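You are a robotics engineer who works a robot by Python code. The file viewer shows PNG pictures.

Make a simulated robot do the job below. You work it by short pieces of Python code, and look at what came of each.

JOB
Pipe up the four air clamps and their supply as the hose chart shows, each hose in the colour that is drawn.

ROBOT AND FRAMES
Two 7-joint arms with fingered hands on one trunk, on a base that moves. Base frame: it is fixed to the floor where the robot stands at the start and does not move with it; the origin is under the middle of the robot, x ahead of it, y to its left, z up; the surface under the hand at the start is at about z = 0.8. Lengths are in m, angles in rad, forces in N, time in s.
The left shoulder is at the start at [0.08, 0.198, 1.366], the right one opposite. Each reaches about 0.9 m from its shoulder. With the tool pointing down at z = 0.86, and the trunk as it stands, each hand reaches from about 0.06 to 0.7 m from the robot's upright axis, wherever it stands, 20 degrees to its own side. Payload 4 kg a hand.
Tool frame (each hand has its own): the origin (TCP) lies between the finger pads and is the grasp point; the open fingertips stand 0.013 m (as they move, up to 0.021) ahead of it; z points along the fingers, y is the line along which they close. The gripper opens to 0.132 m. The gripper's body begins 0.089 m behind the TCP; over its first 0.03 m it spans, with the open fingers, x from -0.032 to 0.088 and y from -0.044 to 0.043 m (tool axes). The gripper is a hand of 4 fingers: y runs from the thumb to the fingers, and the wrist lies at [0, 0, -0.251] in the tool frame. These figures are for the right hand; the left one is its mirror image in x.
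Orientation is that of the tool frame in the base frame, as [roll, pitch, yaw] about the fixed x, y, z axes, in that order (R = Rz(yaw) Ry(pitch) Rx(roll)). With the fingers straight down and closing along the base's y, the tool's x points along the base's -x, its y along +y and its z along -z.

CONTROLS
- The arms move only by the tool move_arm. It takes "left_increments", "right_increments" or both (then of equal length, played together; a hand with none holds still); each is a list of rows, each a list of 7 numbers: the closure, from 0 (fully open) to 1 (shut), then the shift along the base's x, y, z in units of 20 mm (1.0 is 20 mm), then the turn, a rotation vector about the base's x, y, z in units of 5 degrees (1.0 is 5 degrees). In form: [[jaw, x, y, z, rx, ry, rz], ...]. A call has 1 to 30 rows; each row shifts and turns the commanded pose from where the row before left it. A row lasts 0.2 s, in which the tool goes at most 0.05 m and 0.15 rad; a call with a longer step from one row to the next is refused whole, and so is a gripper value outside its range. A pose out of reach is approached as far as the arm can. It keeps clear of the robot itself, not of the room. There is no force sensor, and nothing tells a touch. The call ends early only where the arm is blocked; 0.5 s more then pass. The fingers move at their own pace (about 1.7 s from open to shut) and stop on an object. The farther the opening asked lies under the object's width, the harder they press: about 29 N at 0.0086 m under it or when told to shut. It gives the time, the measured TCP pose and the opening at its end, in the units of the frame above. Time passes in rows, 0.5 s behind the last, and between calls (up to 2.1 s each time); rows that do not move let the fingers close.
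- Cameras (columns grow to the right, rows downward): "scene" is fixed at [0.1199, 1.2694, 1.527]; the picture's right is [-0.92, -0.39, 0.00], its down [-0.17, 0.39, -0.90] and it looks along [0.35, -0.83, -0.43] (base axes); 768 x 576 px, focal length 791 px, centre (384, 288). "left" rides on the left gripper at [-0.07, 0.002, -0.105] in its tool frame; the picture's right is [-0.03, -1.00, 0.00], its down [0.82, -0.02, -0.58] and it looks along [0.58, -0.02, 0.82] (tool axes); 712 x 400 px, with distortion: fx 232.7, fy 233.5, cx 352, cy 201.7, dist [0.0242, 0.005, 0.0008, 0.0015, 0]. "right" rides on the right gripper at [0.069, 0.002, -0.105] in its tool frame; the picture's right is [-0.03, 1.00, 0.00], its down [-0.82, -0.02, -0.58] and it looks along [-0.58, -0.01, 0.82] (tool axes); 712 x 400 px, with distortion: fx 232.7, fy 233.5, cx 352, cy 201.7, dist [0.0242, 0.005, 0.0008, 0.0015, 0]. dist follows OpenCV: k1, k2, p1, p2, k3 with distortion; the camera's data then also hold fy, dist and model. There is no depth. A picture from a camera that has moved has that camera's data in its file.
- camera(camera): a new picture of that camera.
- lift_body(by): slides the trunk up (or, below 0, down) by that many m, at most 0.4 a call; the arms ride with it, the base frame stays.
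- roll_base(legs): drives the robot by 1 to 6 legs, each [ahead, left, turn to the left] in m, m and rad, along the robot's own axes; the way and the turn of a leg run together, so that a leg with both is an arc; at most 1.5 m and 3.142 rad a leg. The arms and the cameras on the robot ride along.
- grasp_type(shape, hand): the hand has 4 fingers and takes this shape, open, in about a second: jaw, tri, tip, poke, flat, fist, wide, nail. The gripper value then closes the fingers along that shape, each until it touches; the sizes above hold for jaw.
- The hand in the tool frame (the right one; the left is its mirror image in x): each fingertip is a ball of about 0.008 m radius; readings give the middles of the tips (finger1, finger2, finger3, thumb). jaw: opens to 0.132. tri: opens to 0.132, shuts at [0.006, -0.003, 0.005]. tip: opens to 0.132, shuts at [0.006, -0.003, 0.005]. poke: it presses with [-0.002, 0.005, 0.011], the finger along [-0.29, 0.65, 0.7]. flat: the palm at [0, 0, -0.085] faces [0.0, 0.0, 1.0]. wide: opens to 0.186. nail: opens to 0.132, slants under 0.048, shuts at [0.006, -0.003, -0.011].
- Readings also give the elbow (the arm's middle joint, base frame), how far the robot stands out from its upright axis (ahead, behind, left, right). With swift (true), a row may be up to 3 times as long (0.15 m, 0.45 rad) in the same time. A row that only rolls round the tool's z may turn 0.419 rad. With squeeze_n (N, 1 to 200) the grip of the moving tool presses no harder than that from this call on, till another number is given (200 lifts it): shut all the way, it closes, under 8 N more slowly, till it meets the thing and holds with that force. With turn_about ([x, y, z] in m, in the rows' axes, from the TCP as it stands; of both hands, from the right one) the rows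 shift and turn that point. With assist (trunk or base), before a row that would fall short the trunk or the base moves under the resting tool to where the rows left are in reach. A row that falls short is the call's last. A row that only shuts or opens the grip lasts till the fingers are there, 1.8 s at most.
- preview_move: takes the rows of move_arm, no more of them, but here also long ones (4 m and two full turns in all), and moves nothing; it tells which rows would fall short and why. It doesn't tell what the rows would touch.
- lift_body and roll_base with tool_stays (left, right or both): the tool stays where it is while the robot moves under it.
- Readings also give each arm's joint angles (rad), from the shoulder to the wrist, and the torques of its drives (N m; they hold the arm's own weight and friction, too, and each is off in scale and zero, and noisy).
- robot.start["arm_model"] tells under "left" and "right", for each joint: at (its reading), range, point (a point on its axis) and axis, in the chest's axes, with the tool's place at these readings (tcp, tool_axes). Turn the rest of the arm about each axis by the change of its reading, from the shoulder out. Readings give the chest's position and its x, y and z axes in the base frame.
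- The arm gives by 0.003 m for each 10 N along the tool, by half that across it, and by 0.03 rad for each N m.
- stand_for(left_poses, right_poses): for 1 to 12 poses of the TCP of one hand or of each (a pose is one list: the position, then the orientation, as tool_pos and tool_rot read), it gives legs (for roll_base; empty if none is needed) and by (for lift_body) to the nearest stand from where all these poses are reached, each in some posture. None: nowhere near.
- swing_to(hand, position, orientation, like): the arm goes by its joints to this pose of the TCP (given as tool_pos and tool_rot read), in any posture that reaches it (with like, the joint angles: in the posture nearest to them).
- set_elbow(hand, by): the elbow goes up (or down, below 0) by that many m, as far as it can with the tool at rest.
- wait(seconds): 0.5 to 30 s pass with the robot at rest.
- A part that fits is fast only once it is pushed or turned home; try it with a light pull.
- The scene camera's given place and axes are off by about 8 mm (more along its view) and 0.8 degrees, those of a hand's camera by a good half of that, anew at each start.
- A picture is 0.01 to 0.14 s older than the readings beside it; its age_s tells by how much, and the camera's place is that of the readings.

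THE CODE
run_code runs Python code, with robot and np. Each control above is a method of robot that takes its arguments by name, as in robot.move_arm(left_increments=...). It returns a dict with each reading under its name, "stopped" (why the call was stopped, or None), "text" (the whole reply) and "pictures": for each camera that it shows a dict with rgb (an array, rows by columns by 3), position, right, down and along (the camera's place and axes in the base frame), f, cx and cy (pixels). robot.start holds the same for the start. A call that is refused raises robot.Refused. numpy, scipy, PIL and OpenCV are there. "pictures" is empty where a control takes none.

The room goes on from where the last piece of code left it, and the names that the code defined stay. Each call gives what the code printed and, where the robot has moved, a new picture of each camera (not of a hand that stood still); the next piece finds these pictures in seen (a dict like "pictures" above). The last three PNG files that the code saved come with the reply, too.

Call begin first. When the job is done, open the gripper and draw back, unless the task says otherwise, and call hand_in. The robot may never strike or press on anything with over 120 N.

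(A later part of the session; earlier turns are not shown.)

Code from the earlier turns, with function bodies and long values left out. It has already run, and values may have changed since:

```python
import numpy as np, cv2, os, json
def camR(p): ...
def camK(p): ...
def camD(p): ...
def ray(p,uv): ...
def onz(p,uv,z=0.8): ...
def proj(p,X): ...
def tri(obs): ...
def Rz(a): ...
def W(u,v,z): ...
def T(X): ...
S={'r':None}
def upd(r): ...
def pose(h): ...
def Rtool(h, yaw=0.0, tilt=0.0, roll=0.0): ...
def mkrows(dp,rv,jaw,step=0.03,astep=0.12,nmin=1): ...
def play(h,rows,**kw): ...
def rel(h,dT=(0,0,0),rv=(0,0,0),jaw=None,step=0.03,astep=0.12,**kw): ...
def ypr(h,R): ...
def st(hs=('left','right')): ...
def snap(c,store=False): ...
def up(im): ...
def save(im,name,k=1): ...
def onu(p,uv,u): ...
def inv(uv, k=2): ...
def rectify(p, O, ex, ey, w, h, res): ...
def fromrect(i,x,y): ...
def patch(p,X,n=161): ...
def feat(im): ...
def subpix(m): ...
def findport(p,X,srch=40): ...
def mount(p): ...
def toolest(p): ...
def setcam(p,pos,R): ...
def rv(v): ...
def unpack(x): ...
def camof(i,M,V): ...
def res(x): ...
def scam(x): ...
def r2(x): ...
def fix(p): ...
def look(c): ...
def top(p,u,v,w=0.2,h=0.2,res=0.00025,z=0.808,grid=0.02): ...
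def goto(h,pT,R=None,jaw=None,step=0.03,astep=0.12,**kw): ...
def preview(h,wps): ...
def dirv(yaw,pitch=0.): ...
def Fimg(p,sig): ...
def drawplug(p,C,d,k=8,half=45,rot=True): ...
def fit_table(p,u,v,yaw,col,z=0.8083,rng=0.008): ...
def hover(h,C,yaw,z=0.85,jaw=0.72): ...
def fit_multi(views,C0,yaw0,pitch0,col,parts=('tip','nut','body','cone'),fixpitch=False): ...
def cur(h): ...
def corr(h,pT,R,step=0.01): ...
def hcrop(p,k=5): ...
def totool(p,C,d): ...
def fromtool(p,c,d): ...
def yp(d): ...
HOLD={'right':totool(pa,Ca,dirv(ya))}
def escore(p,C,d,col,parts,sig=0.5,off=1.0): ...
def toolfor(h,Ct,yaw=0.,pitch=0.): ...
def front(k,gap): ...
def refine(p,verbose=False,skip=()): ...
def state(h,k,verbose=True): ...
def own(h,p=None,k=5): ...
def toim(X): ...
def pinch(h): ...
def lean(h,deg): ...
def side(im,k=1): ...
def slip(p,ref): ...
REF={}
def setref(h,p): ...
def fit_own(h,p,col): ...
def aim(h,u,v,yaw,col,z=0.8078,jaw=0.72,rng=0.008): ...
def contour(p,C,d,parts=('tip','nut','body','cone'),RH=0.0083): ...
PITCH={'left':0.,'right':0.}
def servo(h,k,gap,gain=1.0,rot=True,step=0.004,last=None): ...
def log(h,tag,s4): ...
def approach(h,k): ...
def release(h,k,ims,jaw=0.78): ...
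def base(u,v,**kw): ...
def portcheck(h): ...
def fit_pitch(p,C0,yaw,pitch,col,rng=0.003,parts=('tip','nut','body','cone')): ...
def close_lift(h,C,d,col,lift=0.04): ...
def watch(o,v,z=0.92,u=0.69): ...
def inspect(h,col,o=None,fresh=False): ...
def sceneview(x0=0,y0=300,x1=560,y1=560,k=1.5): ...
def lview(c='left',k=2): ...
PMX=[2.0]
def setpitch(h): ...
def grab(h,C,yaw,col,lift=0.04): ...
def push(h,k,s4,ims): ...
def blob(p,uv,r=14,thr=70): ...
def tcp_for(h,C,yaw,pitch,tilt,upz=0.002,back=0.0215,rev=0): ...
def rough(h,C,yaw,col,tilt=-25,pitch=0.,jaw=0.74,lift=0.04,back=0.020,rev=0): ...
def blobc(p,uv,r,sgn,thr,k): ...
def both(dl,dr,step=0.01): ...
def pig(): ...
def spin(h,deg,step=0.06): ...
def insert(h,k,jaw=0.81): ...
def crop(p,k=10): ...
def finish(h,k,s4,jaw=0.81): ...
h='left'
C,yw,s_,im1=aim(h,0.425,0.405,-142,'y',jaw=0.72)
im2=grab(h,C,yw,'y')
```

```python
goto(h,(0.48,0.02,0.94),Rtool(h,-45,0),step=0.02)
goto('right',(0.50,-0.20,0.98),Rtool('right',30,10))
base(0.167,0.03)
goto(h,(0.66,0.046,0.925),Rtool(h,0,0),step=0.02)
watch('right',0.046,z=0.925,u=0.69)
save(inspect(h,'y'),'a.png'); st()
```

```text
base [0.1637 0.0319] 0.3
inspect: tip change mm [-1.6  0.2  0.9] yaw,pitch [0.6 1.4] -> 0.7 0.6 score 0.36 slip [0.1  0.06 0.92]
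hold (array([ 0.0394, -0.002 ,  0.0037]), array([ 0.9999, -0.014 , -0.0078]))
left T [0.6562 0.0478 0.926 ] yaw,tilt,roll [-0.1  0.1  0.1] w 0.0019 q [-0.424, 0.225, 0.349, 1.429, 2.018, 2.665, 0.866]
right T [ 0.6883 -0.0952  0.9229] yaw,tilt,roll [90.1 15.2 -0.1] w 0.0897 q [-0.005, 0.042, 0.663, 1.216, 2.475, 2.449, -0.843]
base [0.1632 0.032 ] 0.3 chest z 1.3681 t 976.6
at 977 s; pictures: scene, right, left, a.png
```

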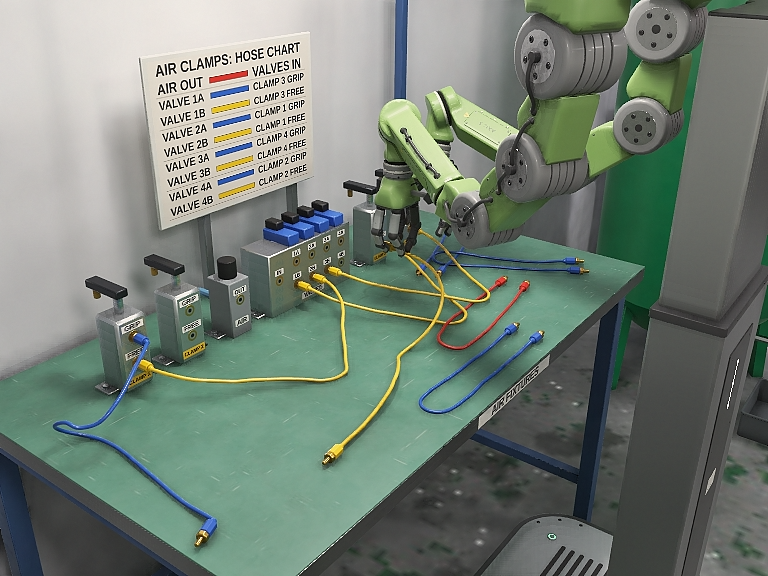

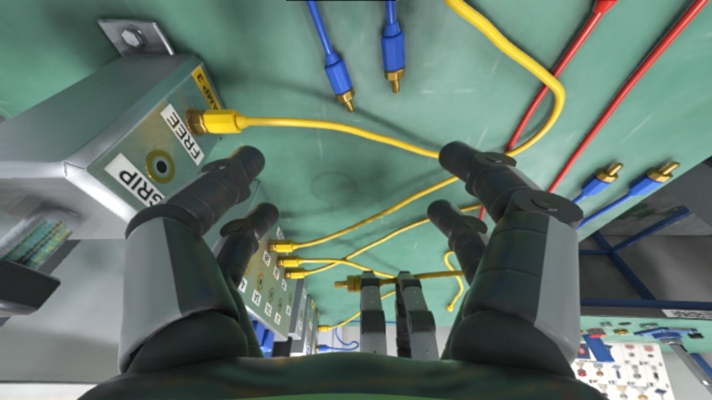

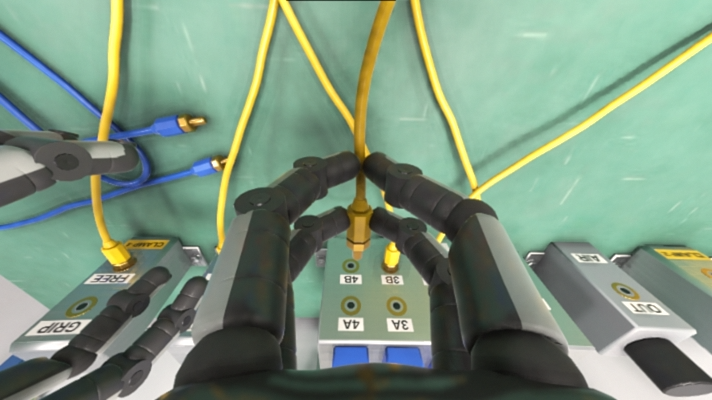

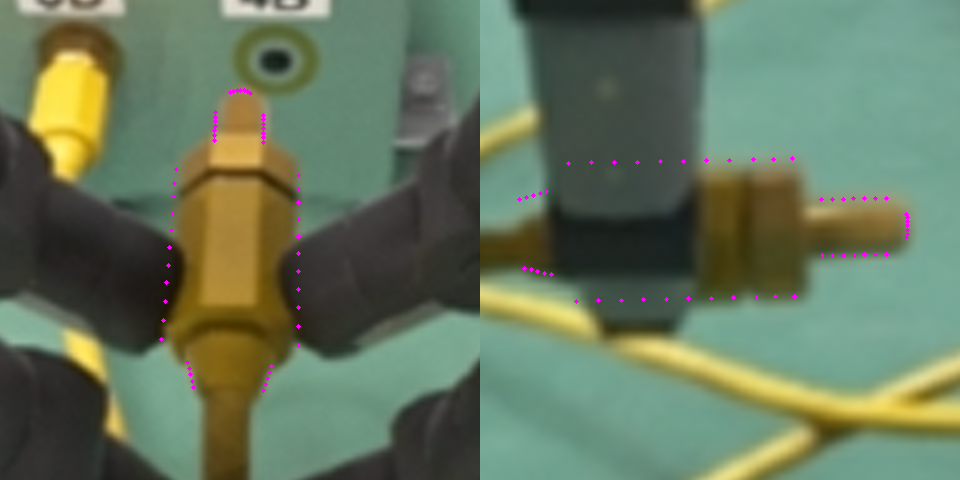

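```python
def approach(h,k):
    setpitch(h); pT,R=toolfor(h,front(k,0.035),0,PITCH[h])
    p0=T(pose(h)[0]); tot=np.zeros(2)
    def acc():
        p=look(h); sl=slip(p,REF[h]); setref(h,p); return sl
    if not goto(h,(min(p0[0],pT[0]),pT[1],max(p0[2],pT[2]+0.02)),R): return None
    sl=acc(); tot+=sl[:2]*(sl[2]>0.6); L=[sl]
    if not goto(h,pT,R,step=0.015): return None
    sl=acc(); tot+=sl[:2]*(sl[2]>0.6); L.append(sl); print('way',L)
    s4=servo(h,k,0.02); sl=log(h,'20',s4); setref(h,s4[0]); tot+=sl[:2]*(sl[2]>0.6)
    for g in (0.012,0.006,0.0025):
        s4=servo(h,k,g,0.7,False,last=s4); sl=log(h,str(g),s4); setref(h,s4[0]); tot+=sl[:2]*(sl[2]>0.6)
    if np.hypot(*s4[3][1:])>0.0011:
        s4=servo(h,k,0.0015,0.6,False,last=s4); sl=log(h,'again',s4); setref(h,s4[0]); tot+=sl[:2]*(sl[2]>0.6)
    print('total slip',tot)
    if max(abs(tot))>1.1: print('plug moved in hand'); return None
    return s4
rel('right',(-0.03,-0.06,0.02))
HOLD[h]=(HOLD[h][0]+np.array([0,0.0002,0.0002]),HOLD[h][1])
PMX[0]=3.0
print(insert(h,'4B')); st()
```

```text
way [array([-0.03, -0.2 ,  0.98]), array([-0.05,  0.04,  0.89])]
20     tip [-20.3  -1.4   0.9] yp [-0.   0.9] slip [-0.03  0.    0.99] tq 14.94 -0.31
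0.012  tip [-12.9  -0.8   1.8] yp [0.  0.9] slip [-0.05  0.01  0.98] tq 15.67 -0.33
0.006  tip [-5.4 -0.5 -1.1] yp [-0.   0.9] slip [-0.07 -0.03  0.97] tq 14.65 -0.06
0.0025 tip [-1.7  0.2 -0.2] yp [-0.1  0.9] slip [-0.05  0.    0.96] tq 15.27 -0.2
total slip [-0.28 -0.18]
c2:1.4(-0.2,-0.1)s0.2 t16 | c6:3.3(0.1,-0.2)s0.0 t17 | c10:6.6(0.2,-0.1)s-0.1 t19 | c13:7.2(-0.4,-0.8)s-0.5 t21 | c16:8.6(-0.2,-0.2)s-0.4 t22 | c18:9.0(-0.4,-0.9)s-0.7 t23 | c20:9.6(-0.4,-0.9)s-1.2 t25 | c22:13.3(0.1,0.2)s-0.5 t24 | c24:13.8(-0.3,0.1)s-0.7 t25 | pull:12.4(0.0,1.4)s0.8 t13
depth 13.2 OK
True
left T [0.7308 0.0459 0.9169] yaw,tilt,roll [-0.8  0.7  0. ] w 0.0253 q [-0.368, 0.508, 0.176, 1.19, 2.25, 2.37, 1.03]
right T [ 0.6582 -0.1546  0.941 ] yaw,tilt,roll [90.  15.2 -0.1] w 0.0897 q [0.136, -0.115, 0.853, 1.232, 2.34, 2.628, -1.107]
base [0.1632 0.032 ] 0.3 chest z 1.3666 t 996.5
at 996 s; pictures: scene, right, left, a.png
```

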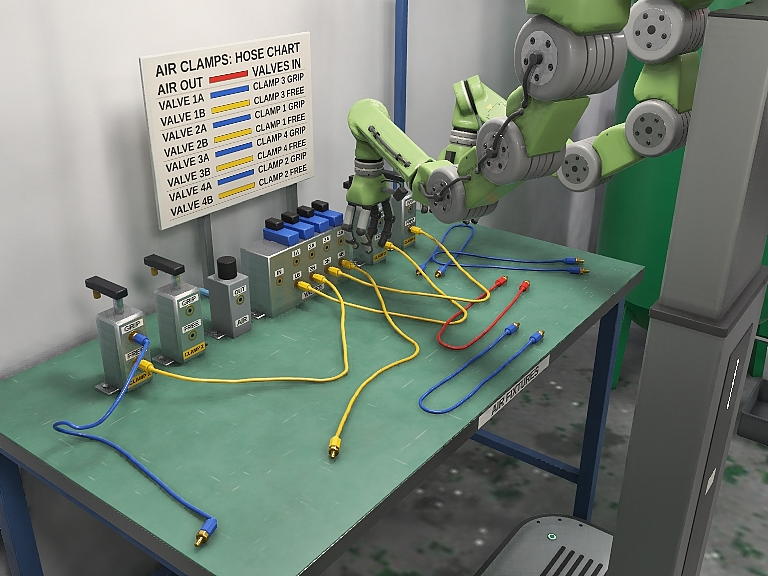

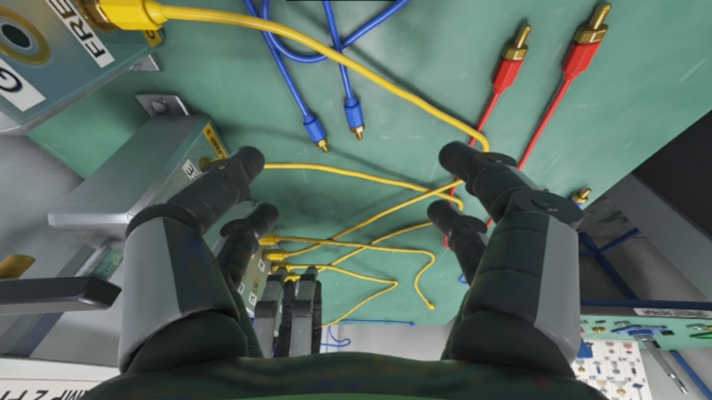

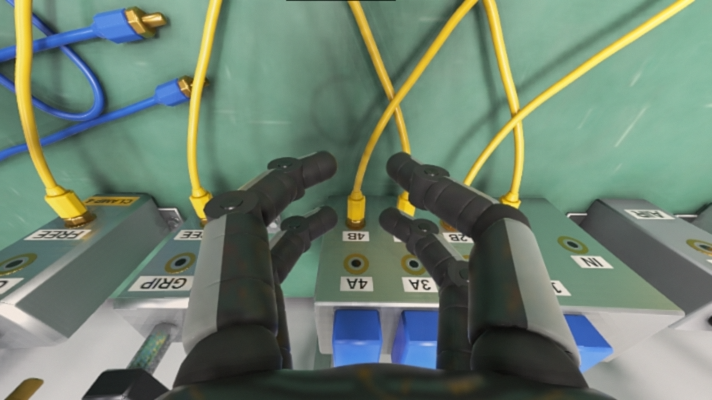

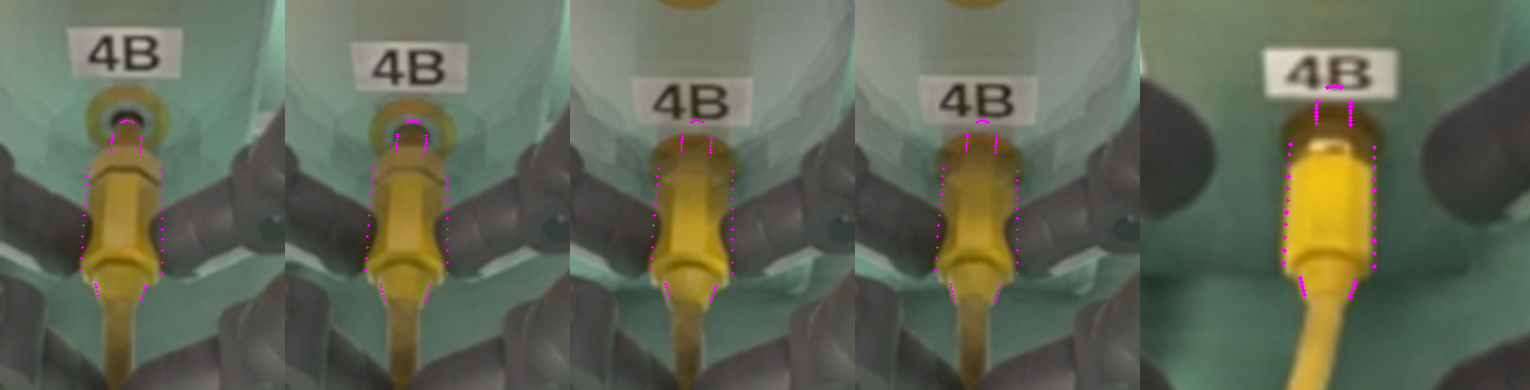

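```python
goto('left',(0.66,0.10,0.96),Rtool('left',0,5),jaw=0.72)
goto('right',(0.64,-0.16,0.97),Rtool('right',30,10))
base(0.02,0.36)
save(top(look('scene'),0.52,0.45,0.6,0.45,0.0006,grid=0.05),'a.png'); st()
```

```text
base [0.0175 0.3541] 0.2
left T [0.5171 0.4235 0.962 ] yaw,tilt,roll [-0.2  4.6 -0.3] w 0.0367 q [-0.325, 0.075, 0.541, 1.499, 1.899, 2.775, 0.656]
right T [0.498  0.1646 0.9721] yaw,tilt,roll [30. 10. -0.] w 0.0897 q [0.054, -0.225, 0.792, 1.58, 2.133, 2.662, -0.066]
base [0.0175 0.3541] 0.2 chest z 1.3696 t 1002.1
at 1002 s; pictures: scene, right, left, a.png
```

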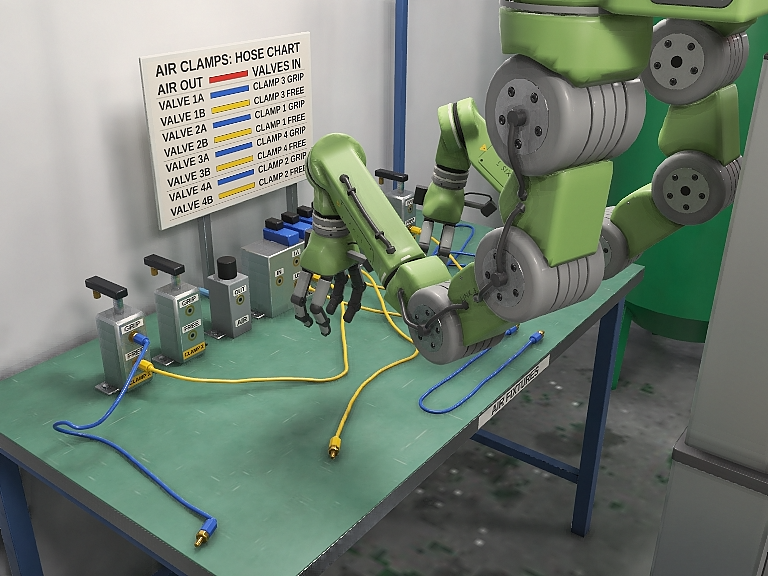

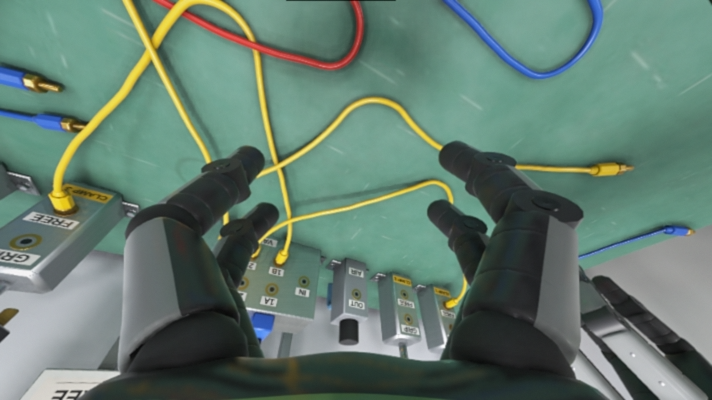

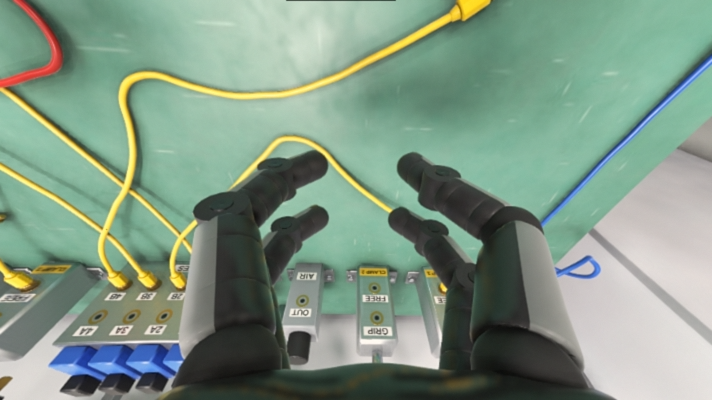

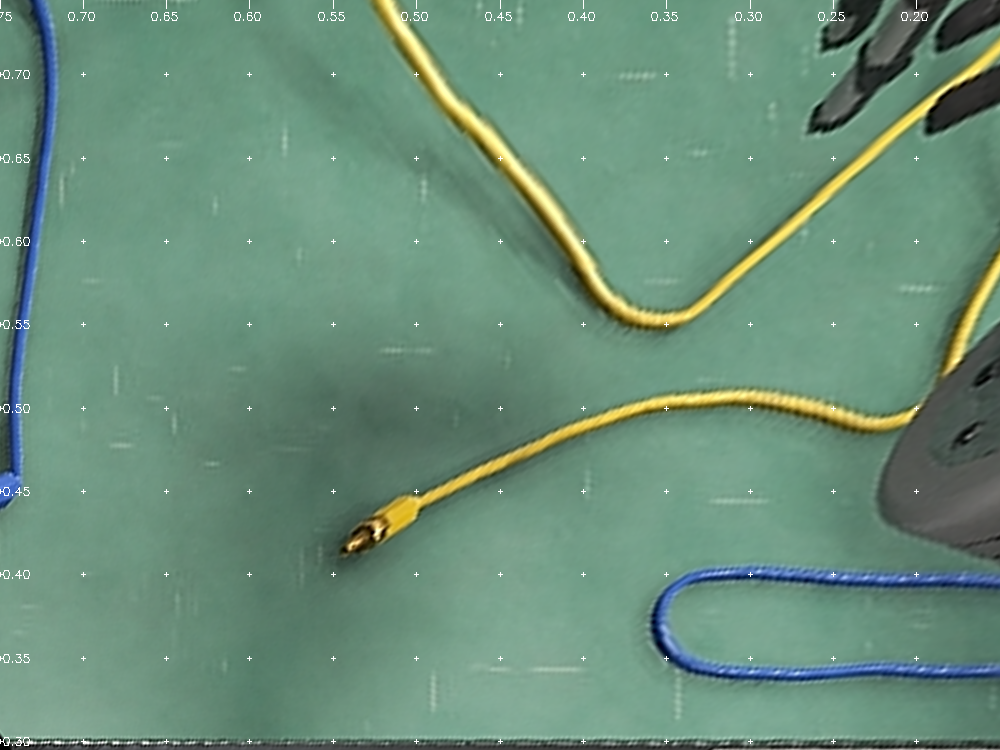

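```python
base(0.02,0.28)
h='left'
goto(h,(0.47,0.50,0.92),Rtool(h,60,0)); st(h)
preview(h,[((0.447,0.498,0.88),Rtool(h,127,0)),((0.447,0.498,0.815),Rtool(h,127,0))])
goto(h,(0.447,0.498,0.89),Rtool(h,120,0)); st(h)
C,yw,s_,im1=aim(h,0.423,0.53,127,'y',jaw=0.72)
save(im1,'b.png'); st(h)
```

```text
base [0.0238 0.2795] 0.5
left T [0.4709 0.5021 0.9192] yaw,tilt,roll [60.  -0.1 -0.4] w 0.0368 q [0.068, -0.138, 0.527, 1.62, 2.026, 2.667, 1.426]
base [0.0237 0.2799] 0.5 chest z 1.3826 t 1006.6
4 every row is in reach
left fingertips at the last pose, as now bent (base frame): [[0.59, 0.362, 0.81], [0.577, 0.395, 0.81], [0.528, 0.375, 0.81], [0.541, 0.34, 0.81]]
left T [0.4466 0.4979 0.8913] yaw,tilt,roll [120.1   0.2   0. ] w 0.0368 q [0.052, -0.08, 0.239, 1.819, 2.07, 2.608, 2.541]
base [0.0237 0.2799] 0.5 chest z 1.3826 t 1008.8
fit [0.4195 0.5307 0.8078] 123.3 0.58
fit [0.4189 0.5307 0.8078] 123.0 0.61
left T [0.4415 0.4967 0.8415] yaw,tilt,roll [123.3   0.1  -0.1] w 0.0368 q [0.052, -0.049, 0.096, 1.834, 2.227, 2.4, 2.754]
base [0.0238 0.2799] 0.5 chest z 1.3674 t 1011.0
at 1011 s; pictures: scene, right, left, b.png
```

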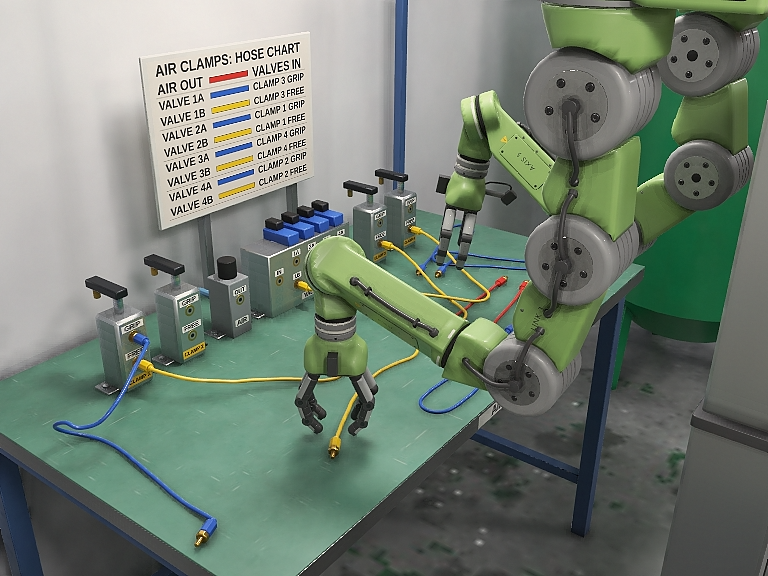

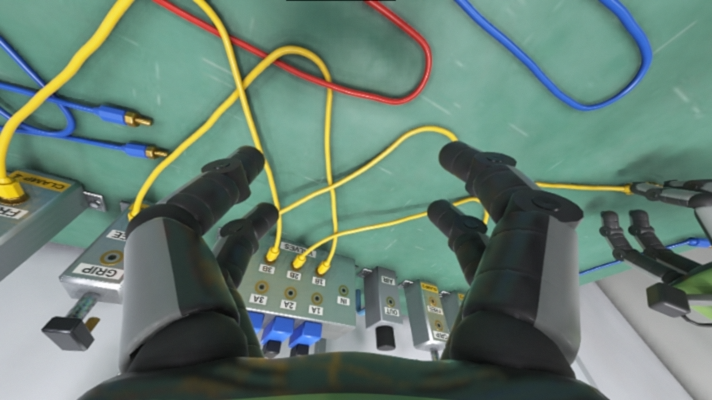

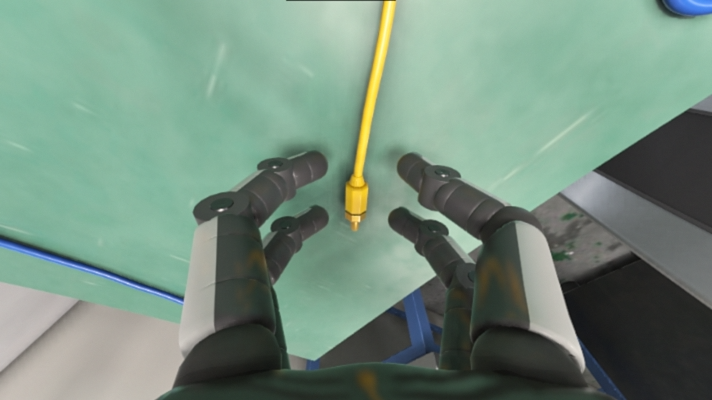

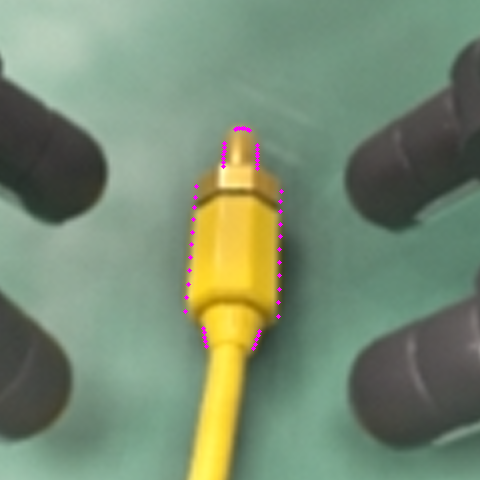

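```python
im2=grab(h,C,yw,'y'); save(im2,'b.png')
goto(h,(0.48,0.50,0.91),Rtool(h,70,0),step=0.02)
goto(h,(0.52,0.47,0.93),Rtool(h,20,0),step=0.02)
base(0.167,0.34,tool_stays='left') if False else None
goto(h,(0.52,0.41,0.93),Rtool(h,10,0),step=0.02)
base(0.167,0.34)
goto(h,(0.66,0.465,0.90),Rtool(h,0,0),step=0.02)
watch('right',0.465,z=0.90,u=0.69)
save(inspect(h,'y'),'a.png'); st()
```

```text
grasp at [0.44   0.4972 0.8156] want [0.441  0.4967]
hold (array([ 0.0402, -0.0024,  0.0048]), array([ 0.9996, -0.0168, -0.022 ])) 0.51 [[-0.0177, 0.0068, 0.0011], [0.0178, 0.0118, 0.0033], [0.0181, -0.0129, 0.0031], [-0.0181, -0.0102, 0.0021]]
base [0.162  0.3407] 0.4
inspect: tip change mm [-2.1  0.5  0.1] yaw,pitch [1.1 1.6] -> 2.1 -0.8 score 0.37 slip [-0.23  0.    0.8 ]
hold (array([ 0.0381, -0.0027,  0.0042]), array([ 0.9992, -0.0345,  0.0191]))
left T [0.6588 0.4631 0.9   ] yaw,tilt,roll [ 0.1  0.3 -0. ] w 0.017 q [-0.178, 0.028, 0.504, 1.408, 2.149, 2.51, 0.756]
right T [0.69   0.3273 0.8999] yaw,tilt,roll [89.9 15.2  0.1] w 0.0898 q [-0.26, 0.195, 0.408, 1.267, 2.597, 2.248, -0.473]
base [0.159  0.3396] 0.3 chest z 1.3712 t 1032.6
at 1033 s; pictures: scene, right, left, b.png, a.png
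```

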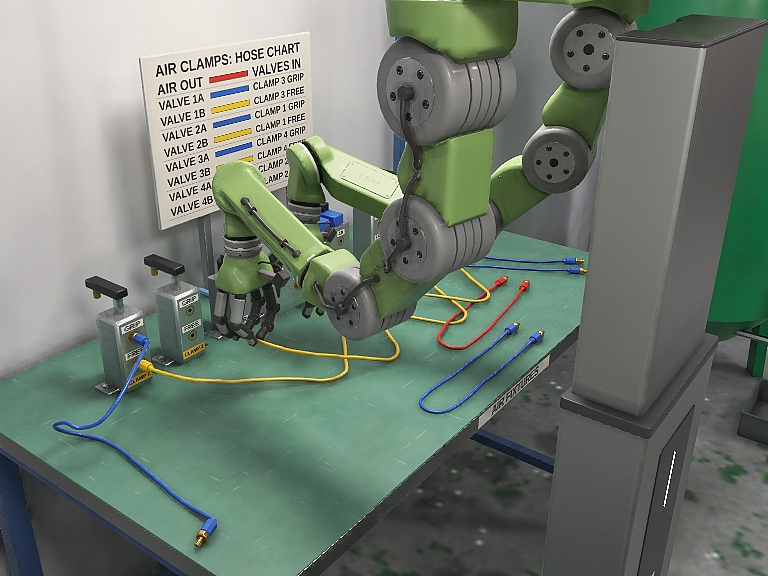

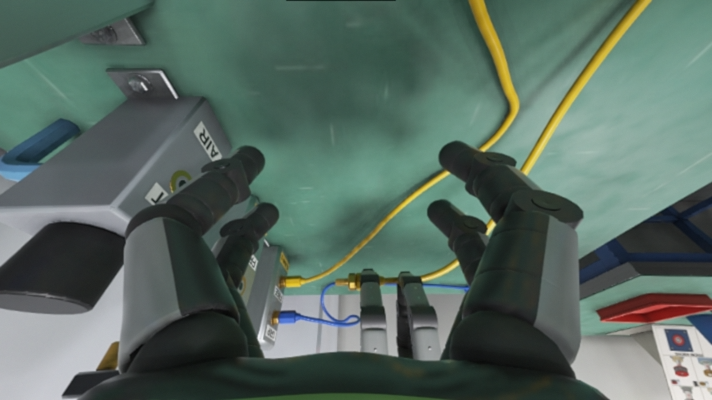

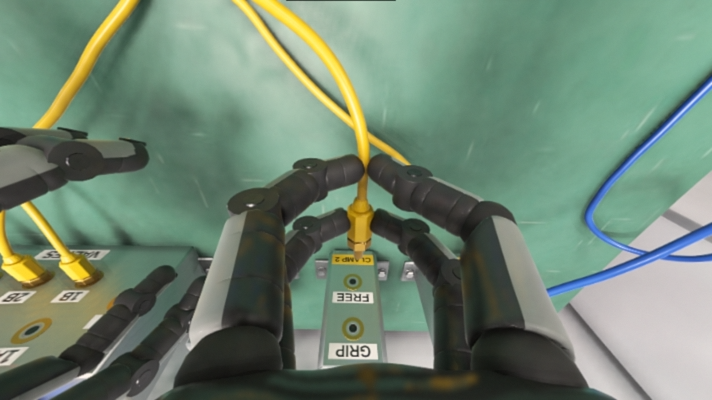

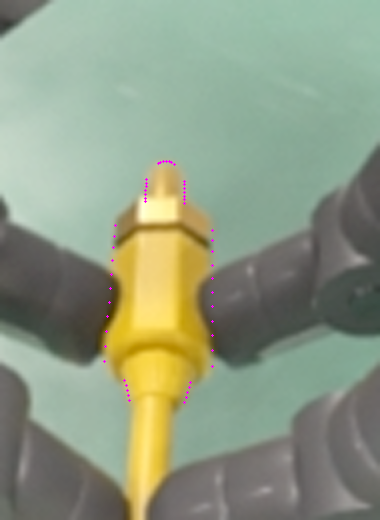

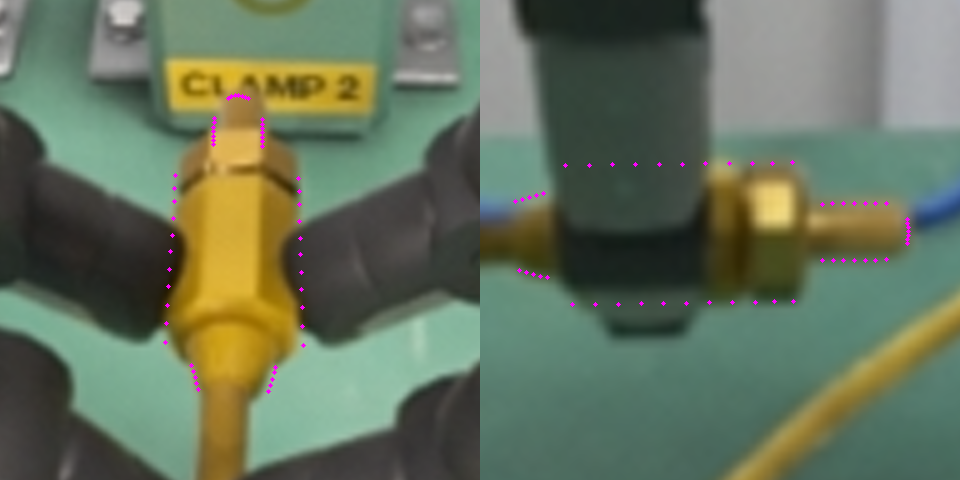

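```python
rel('left',(-0.03,0,0.0)); rel('right',(-0.03,0,0.005)); upd(robot.wait(seconds=0.5))
save(inspect(h,'y'),'a.png')
```

```text
inspect: tip change mm [ 1.6 -0.4  0.4] yaw,pitch [ 2.1 -1.2] -> 1.2 1.3 score 0.48 slip [-0.01 -0.04  0.99]
hold (array([ 0.0397, -0.0024,  0.0043]), array([ 0.9996, -0.0178, -0.024 ]))
at 1036 s; pictures: scene, right, left, a.png
```

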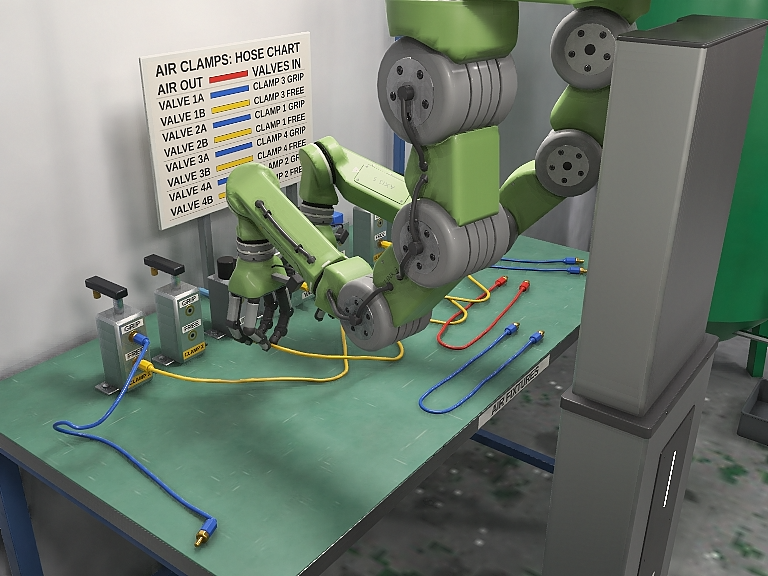

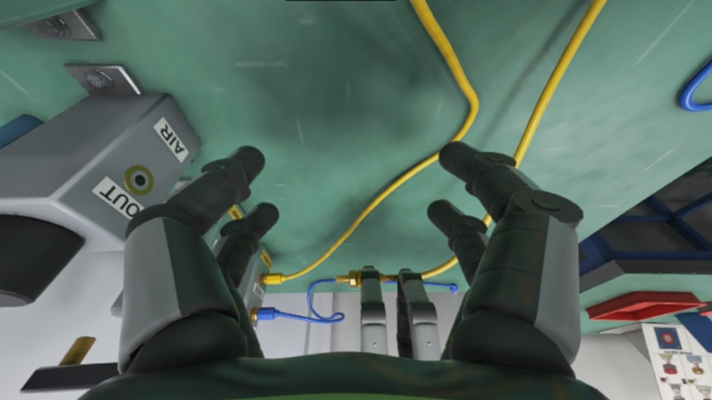

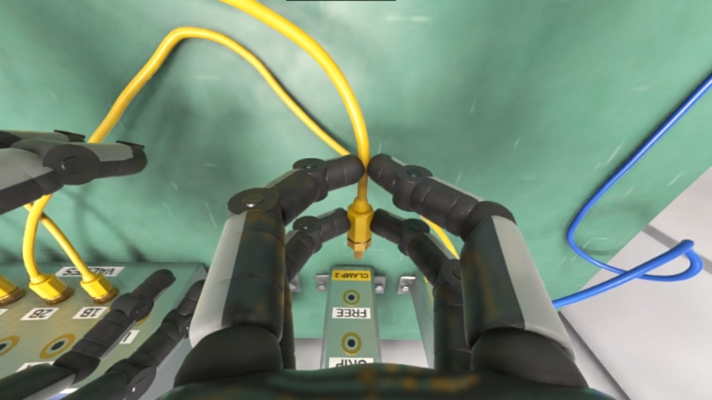

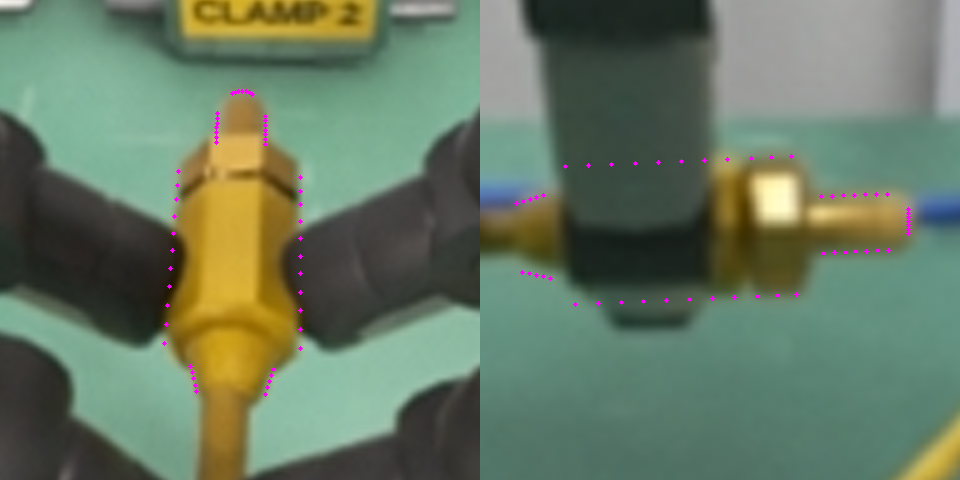

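```python
rel('right',(-0.02,-0.06,0.04))
PMX[0]=3.0
print(insert(h,'C2F',jaw=0.78)); st()
```

```text
way [array([0.  , 0.02, 0.99]), array([-0.03, -0.01,  0.84])]
20     tip [-17.8  -0.2  -0.4] yp [0.4 2.1] slip [-0.36  0.07  0.96] tq 13.16 -0.37
0.012  tip [-12.   -0.3   0. ] yp [0.4 2.1] slip [-0.04 -0.04  0.99] tq 13.18 -0.31
0.006  tip [-6.8  0.8 -1.3] yp [0.4 2.1] slip [-0.05 -0.07  0.99] tq 13.16 -0.2
0.0025 tip [-3.7  0.6  0.6] yp [0.4 2.1] slip [-0.05 -0.01  0.99] tq 14.23 -0.41
total slip [-0.53 -0.04]
c0:0.7(-1.0,0.5)s0.1 t14 | c4:3.9(-0.2,-0.6)s-0.4 t16 | c8:7.4(-0.3,-0.2)s-0.5 t17 | c11:8.5(-0.2,-0.4)s-0.7 t19 | c14:9.4(-0.2,-0.9)s-1.1 t20 | c16:10.1(0.2,-0.7)s-1.2 t22 | c18:15.0(-0.5,-0.6)s-0.8 t20 | c20:15.1(-0.4,-0.5)s-0.9 t22 | pull:13.5(-0.1,0.8)s0.2 t13
depth 14.3 OK
True
left T [0.7334 0.463  0.9193] yaw,tilt,roll [-0.7  0.9 -0.1] w 0.0283 q [-0.15, 0.316, 0.405, 1.175, 2.232, 2.4, 0.796]
right T [0.6398 0.2672 0.9435] yaw,tilt,roll [89.9 15.1  0.3] w 0.0898 q [-0.147, -0.086, 0.674, 1.442, 2.361, 2.602, -0.794]
base [0.159  0.3396] 0.3 chest z 1.3708 t 1054.8
at 1055 s; pictures: scene, right, left, a.png
```

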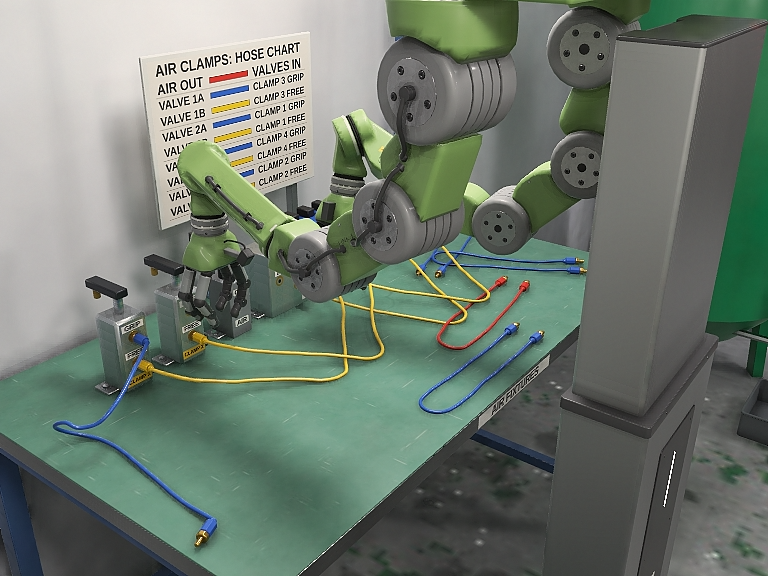

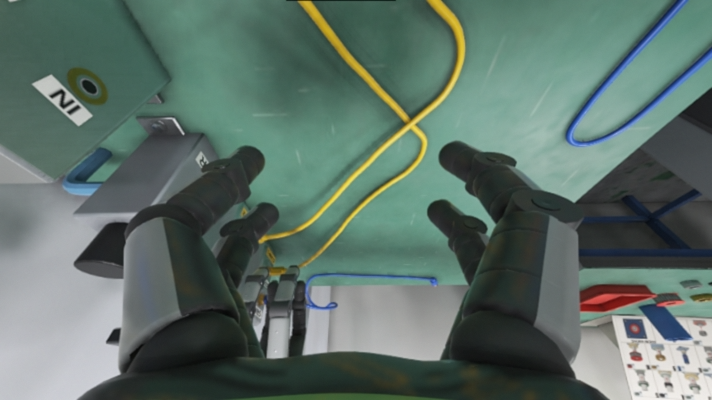

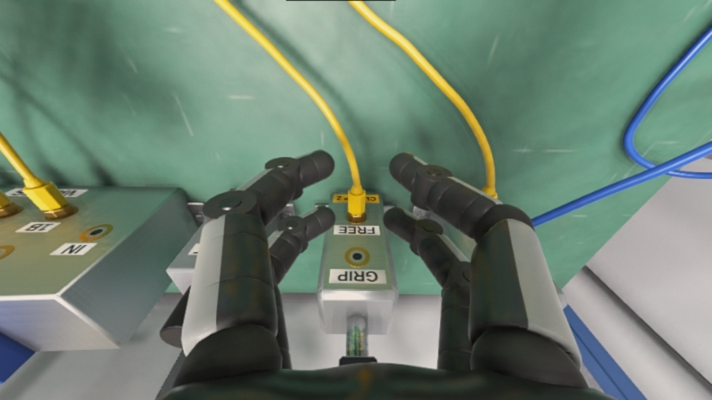

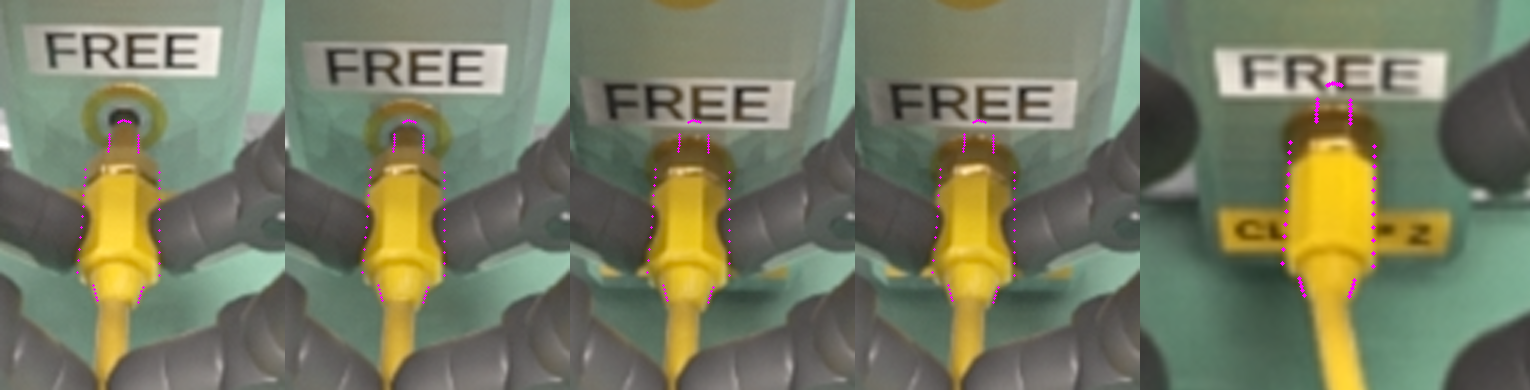

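```python
goto('left',(0.65,0.50,0.96),Rtool('left',0,5),jaw=0.72)
goto('right',(0.62,0.22,0.96),Rtool('right',20,5),jaw=0.72)
base(0.03,0.05)
goto('right',(0.47,-0.10,0.95),Rtool('right',-10,-8),jaw=0.0); upd(robot.wait(seconds=0.5))
pr=look('right')
save(top(pr,0.55,-0.08,0.6,0.4,0.0005,grid=0.05),'a.png'); st()
```

```text
base [0.0431 0.0467] 0.4
left T [0.5263 0.2114 0.9606] yaw,tilt,roll [-0.1  4.8 -0. ] w 0.0356 q [-0.093, -0.045, 0.559, 1.588, 1.972, 2.712, 0.492]
right T [ 0.4699 -0.099   0.9473] yaw,tilt,roll [-10.1  -8.1   0.3] w 0.1295 q [-0.11, -0.309, 1.033, 1.21, 1.878, 2.88, 0.567]
base [0.0432 0.0468] 0.4 chest z 1.3865 t 1063.2
at 1063 s; pictures: scene, right, left, a.png
```

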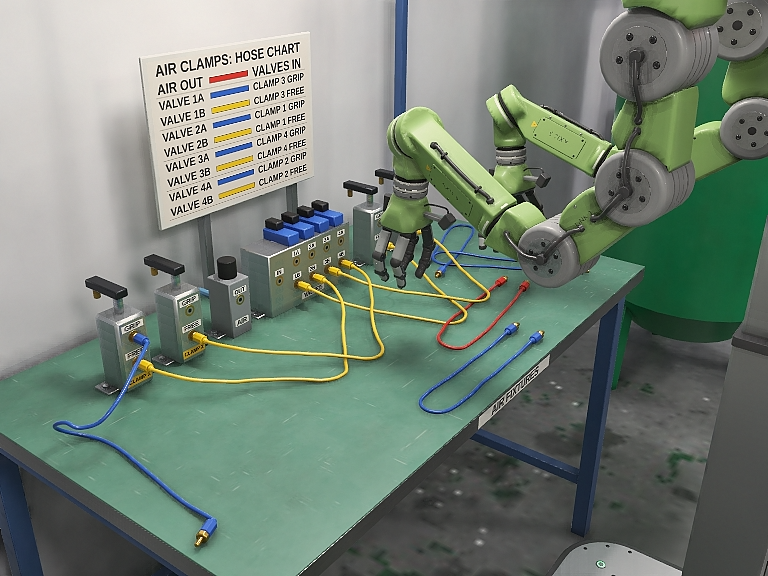

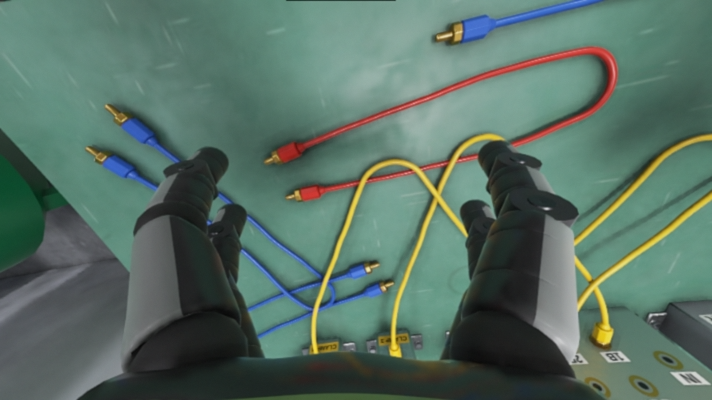

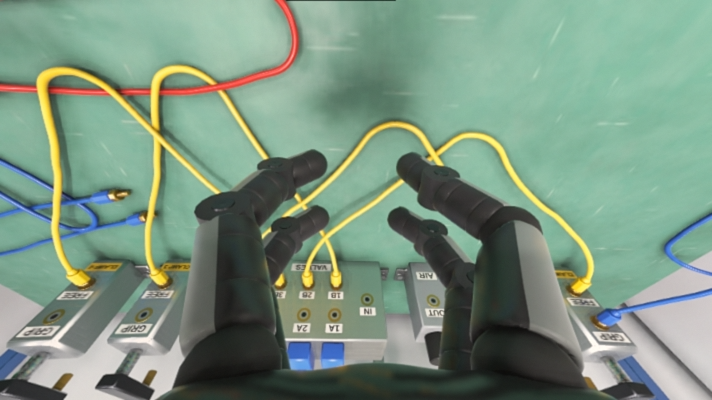

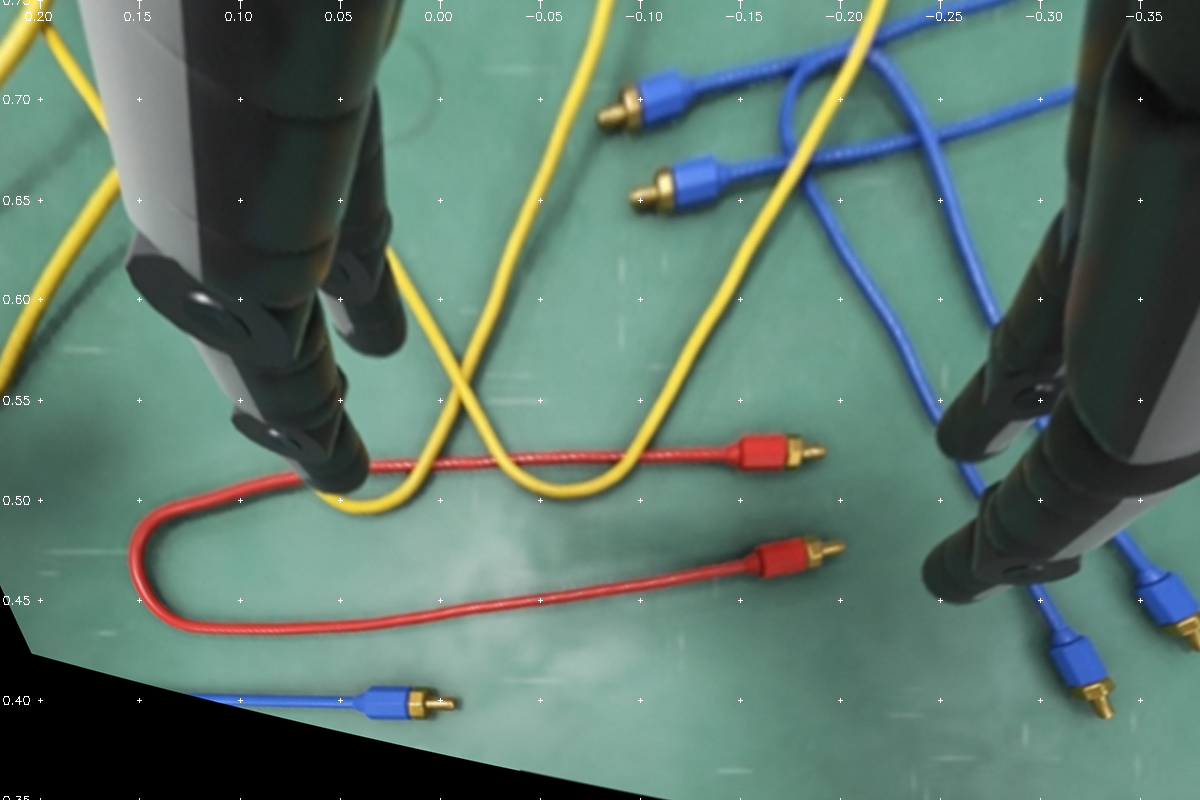

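```python
h='left'
goto('right',(0.47,-0.14,0.95),Rtool('right',20,0),jaw=0.0)
goto(h,(0.47,0.15,0.86),Rtool(h,0,0),jaw=0.75); upd(robot.wait(seconds=0.5))
pl=look(h)
save(top(pl,0.48,0.15,0.2,0.16,0.00025,z=0.8035,grid=0.02),'a.png'); st(h)
```

```text
left T [0.471  0.1499 0.8626] yaw,tilt,roll [-0.1 -0.1  0.1] w 0.0329 q [-0.267, -0.049, 0.258, 1.669, 2.231, 2.4, 0.922]
base [0.0432 0.0468] 0.4 chest z 1.3804 t 1066.6
at 1067 s; pictures: scene, right, left, a.png
```

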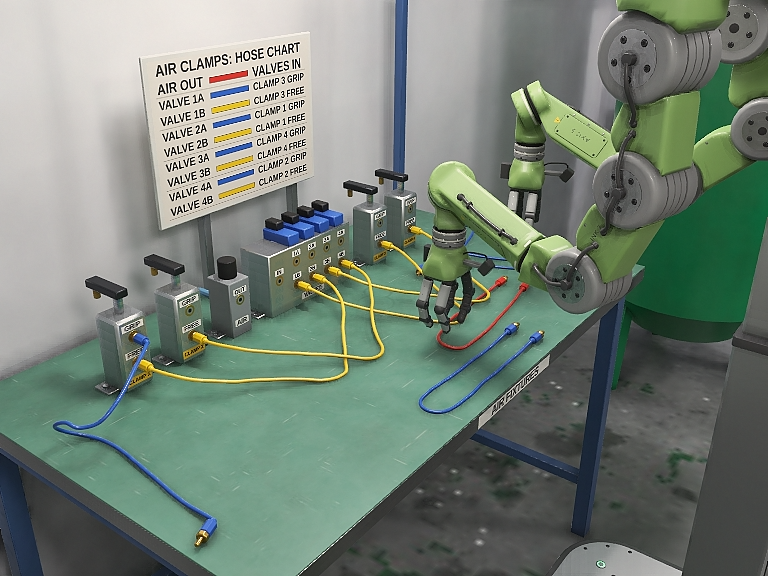

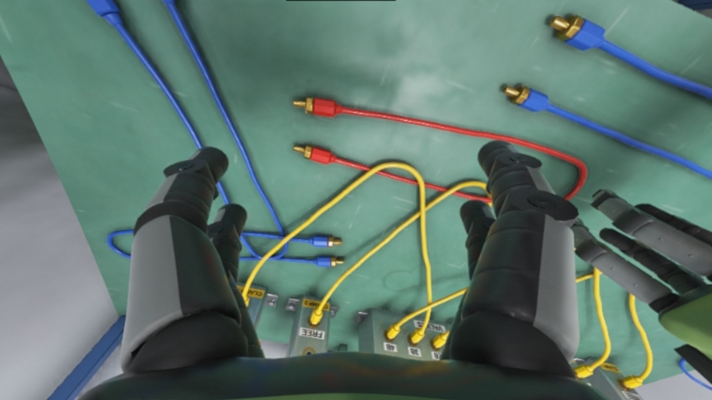

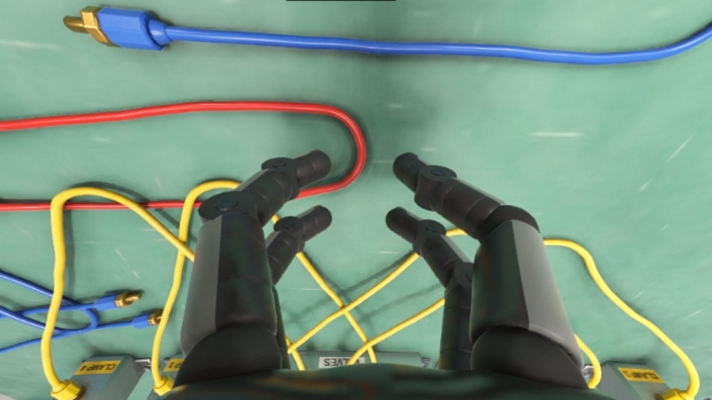

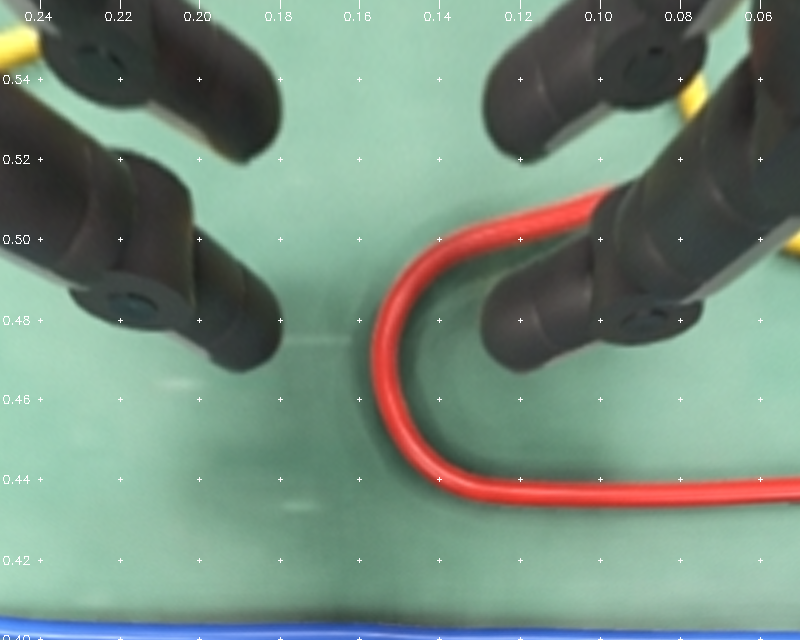

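```python
R=Rtool(h,0,0)
rel(h,jaw=0.8)
corr(h,(0.470,0.151,0.825),R); q,Rc,p=corr(h,(0.470,0.151,0.8138),R,0.004); print(q)
rel(h,jaw=1.0); upd(robot.wait(seconds=0.5)); print(S['r'][h+'_fingertips'],S['r'][h+'_gripper_width'])
i1=look(h)['rgb']
rel(h,(0,0.01,0.003),step=0.005)
rel(h,(-0.005,0.09,0.0),step=0.01)
save(i1,'a.png'); st(h); print(S['r'][h+'_joint torques'])
```

```text
[0.4701 0.1494 0.8151]
[[-0.0183, 0.0058, 0.0055], [0.0182, 0.0121, 0.0039], [0.0182, 0.002, 0.0023], [-0.019, -0.0031, 0.0044]] 0.0002
left T [0.464  0.2498 0.8155] yaw,tilt,roll [ 0.   0.4 -0.1] w 0.0002 q [0.012, -0.082, 0.178, 1.7, 2.337, 2.244, 0.749]
base [0.0432 0.0468] 0.4 chest z 1.3669 t 1075.4
[0.29, 6.67, 7.04, 5.29, -0.38, -0.52, 0.08]
at 1075 s; pictures: scene, left, a.png
```

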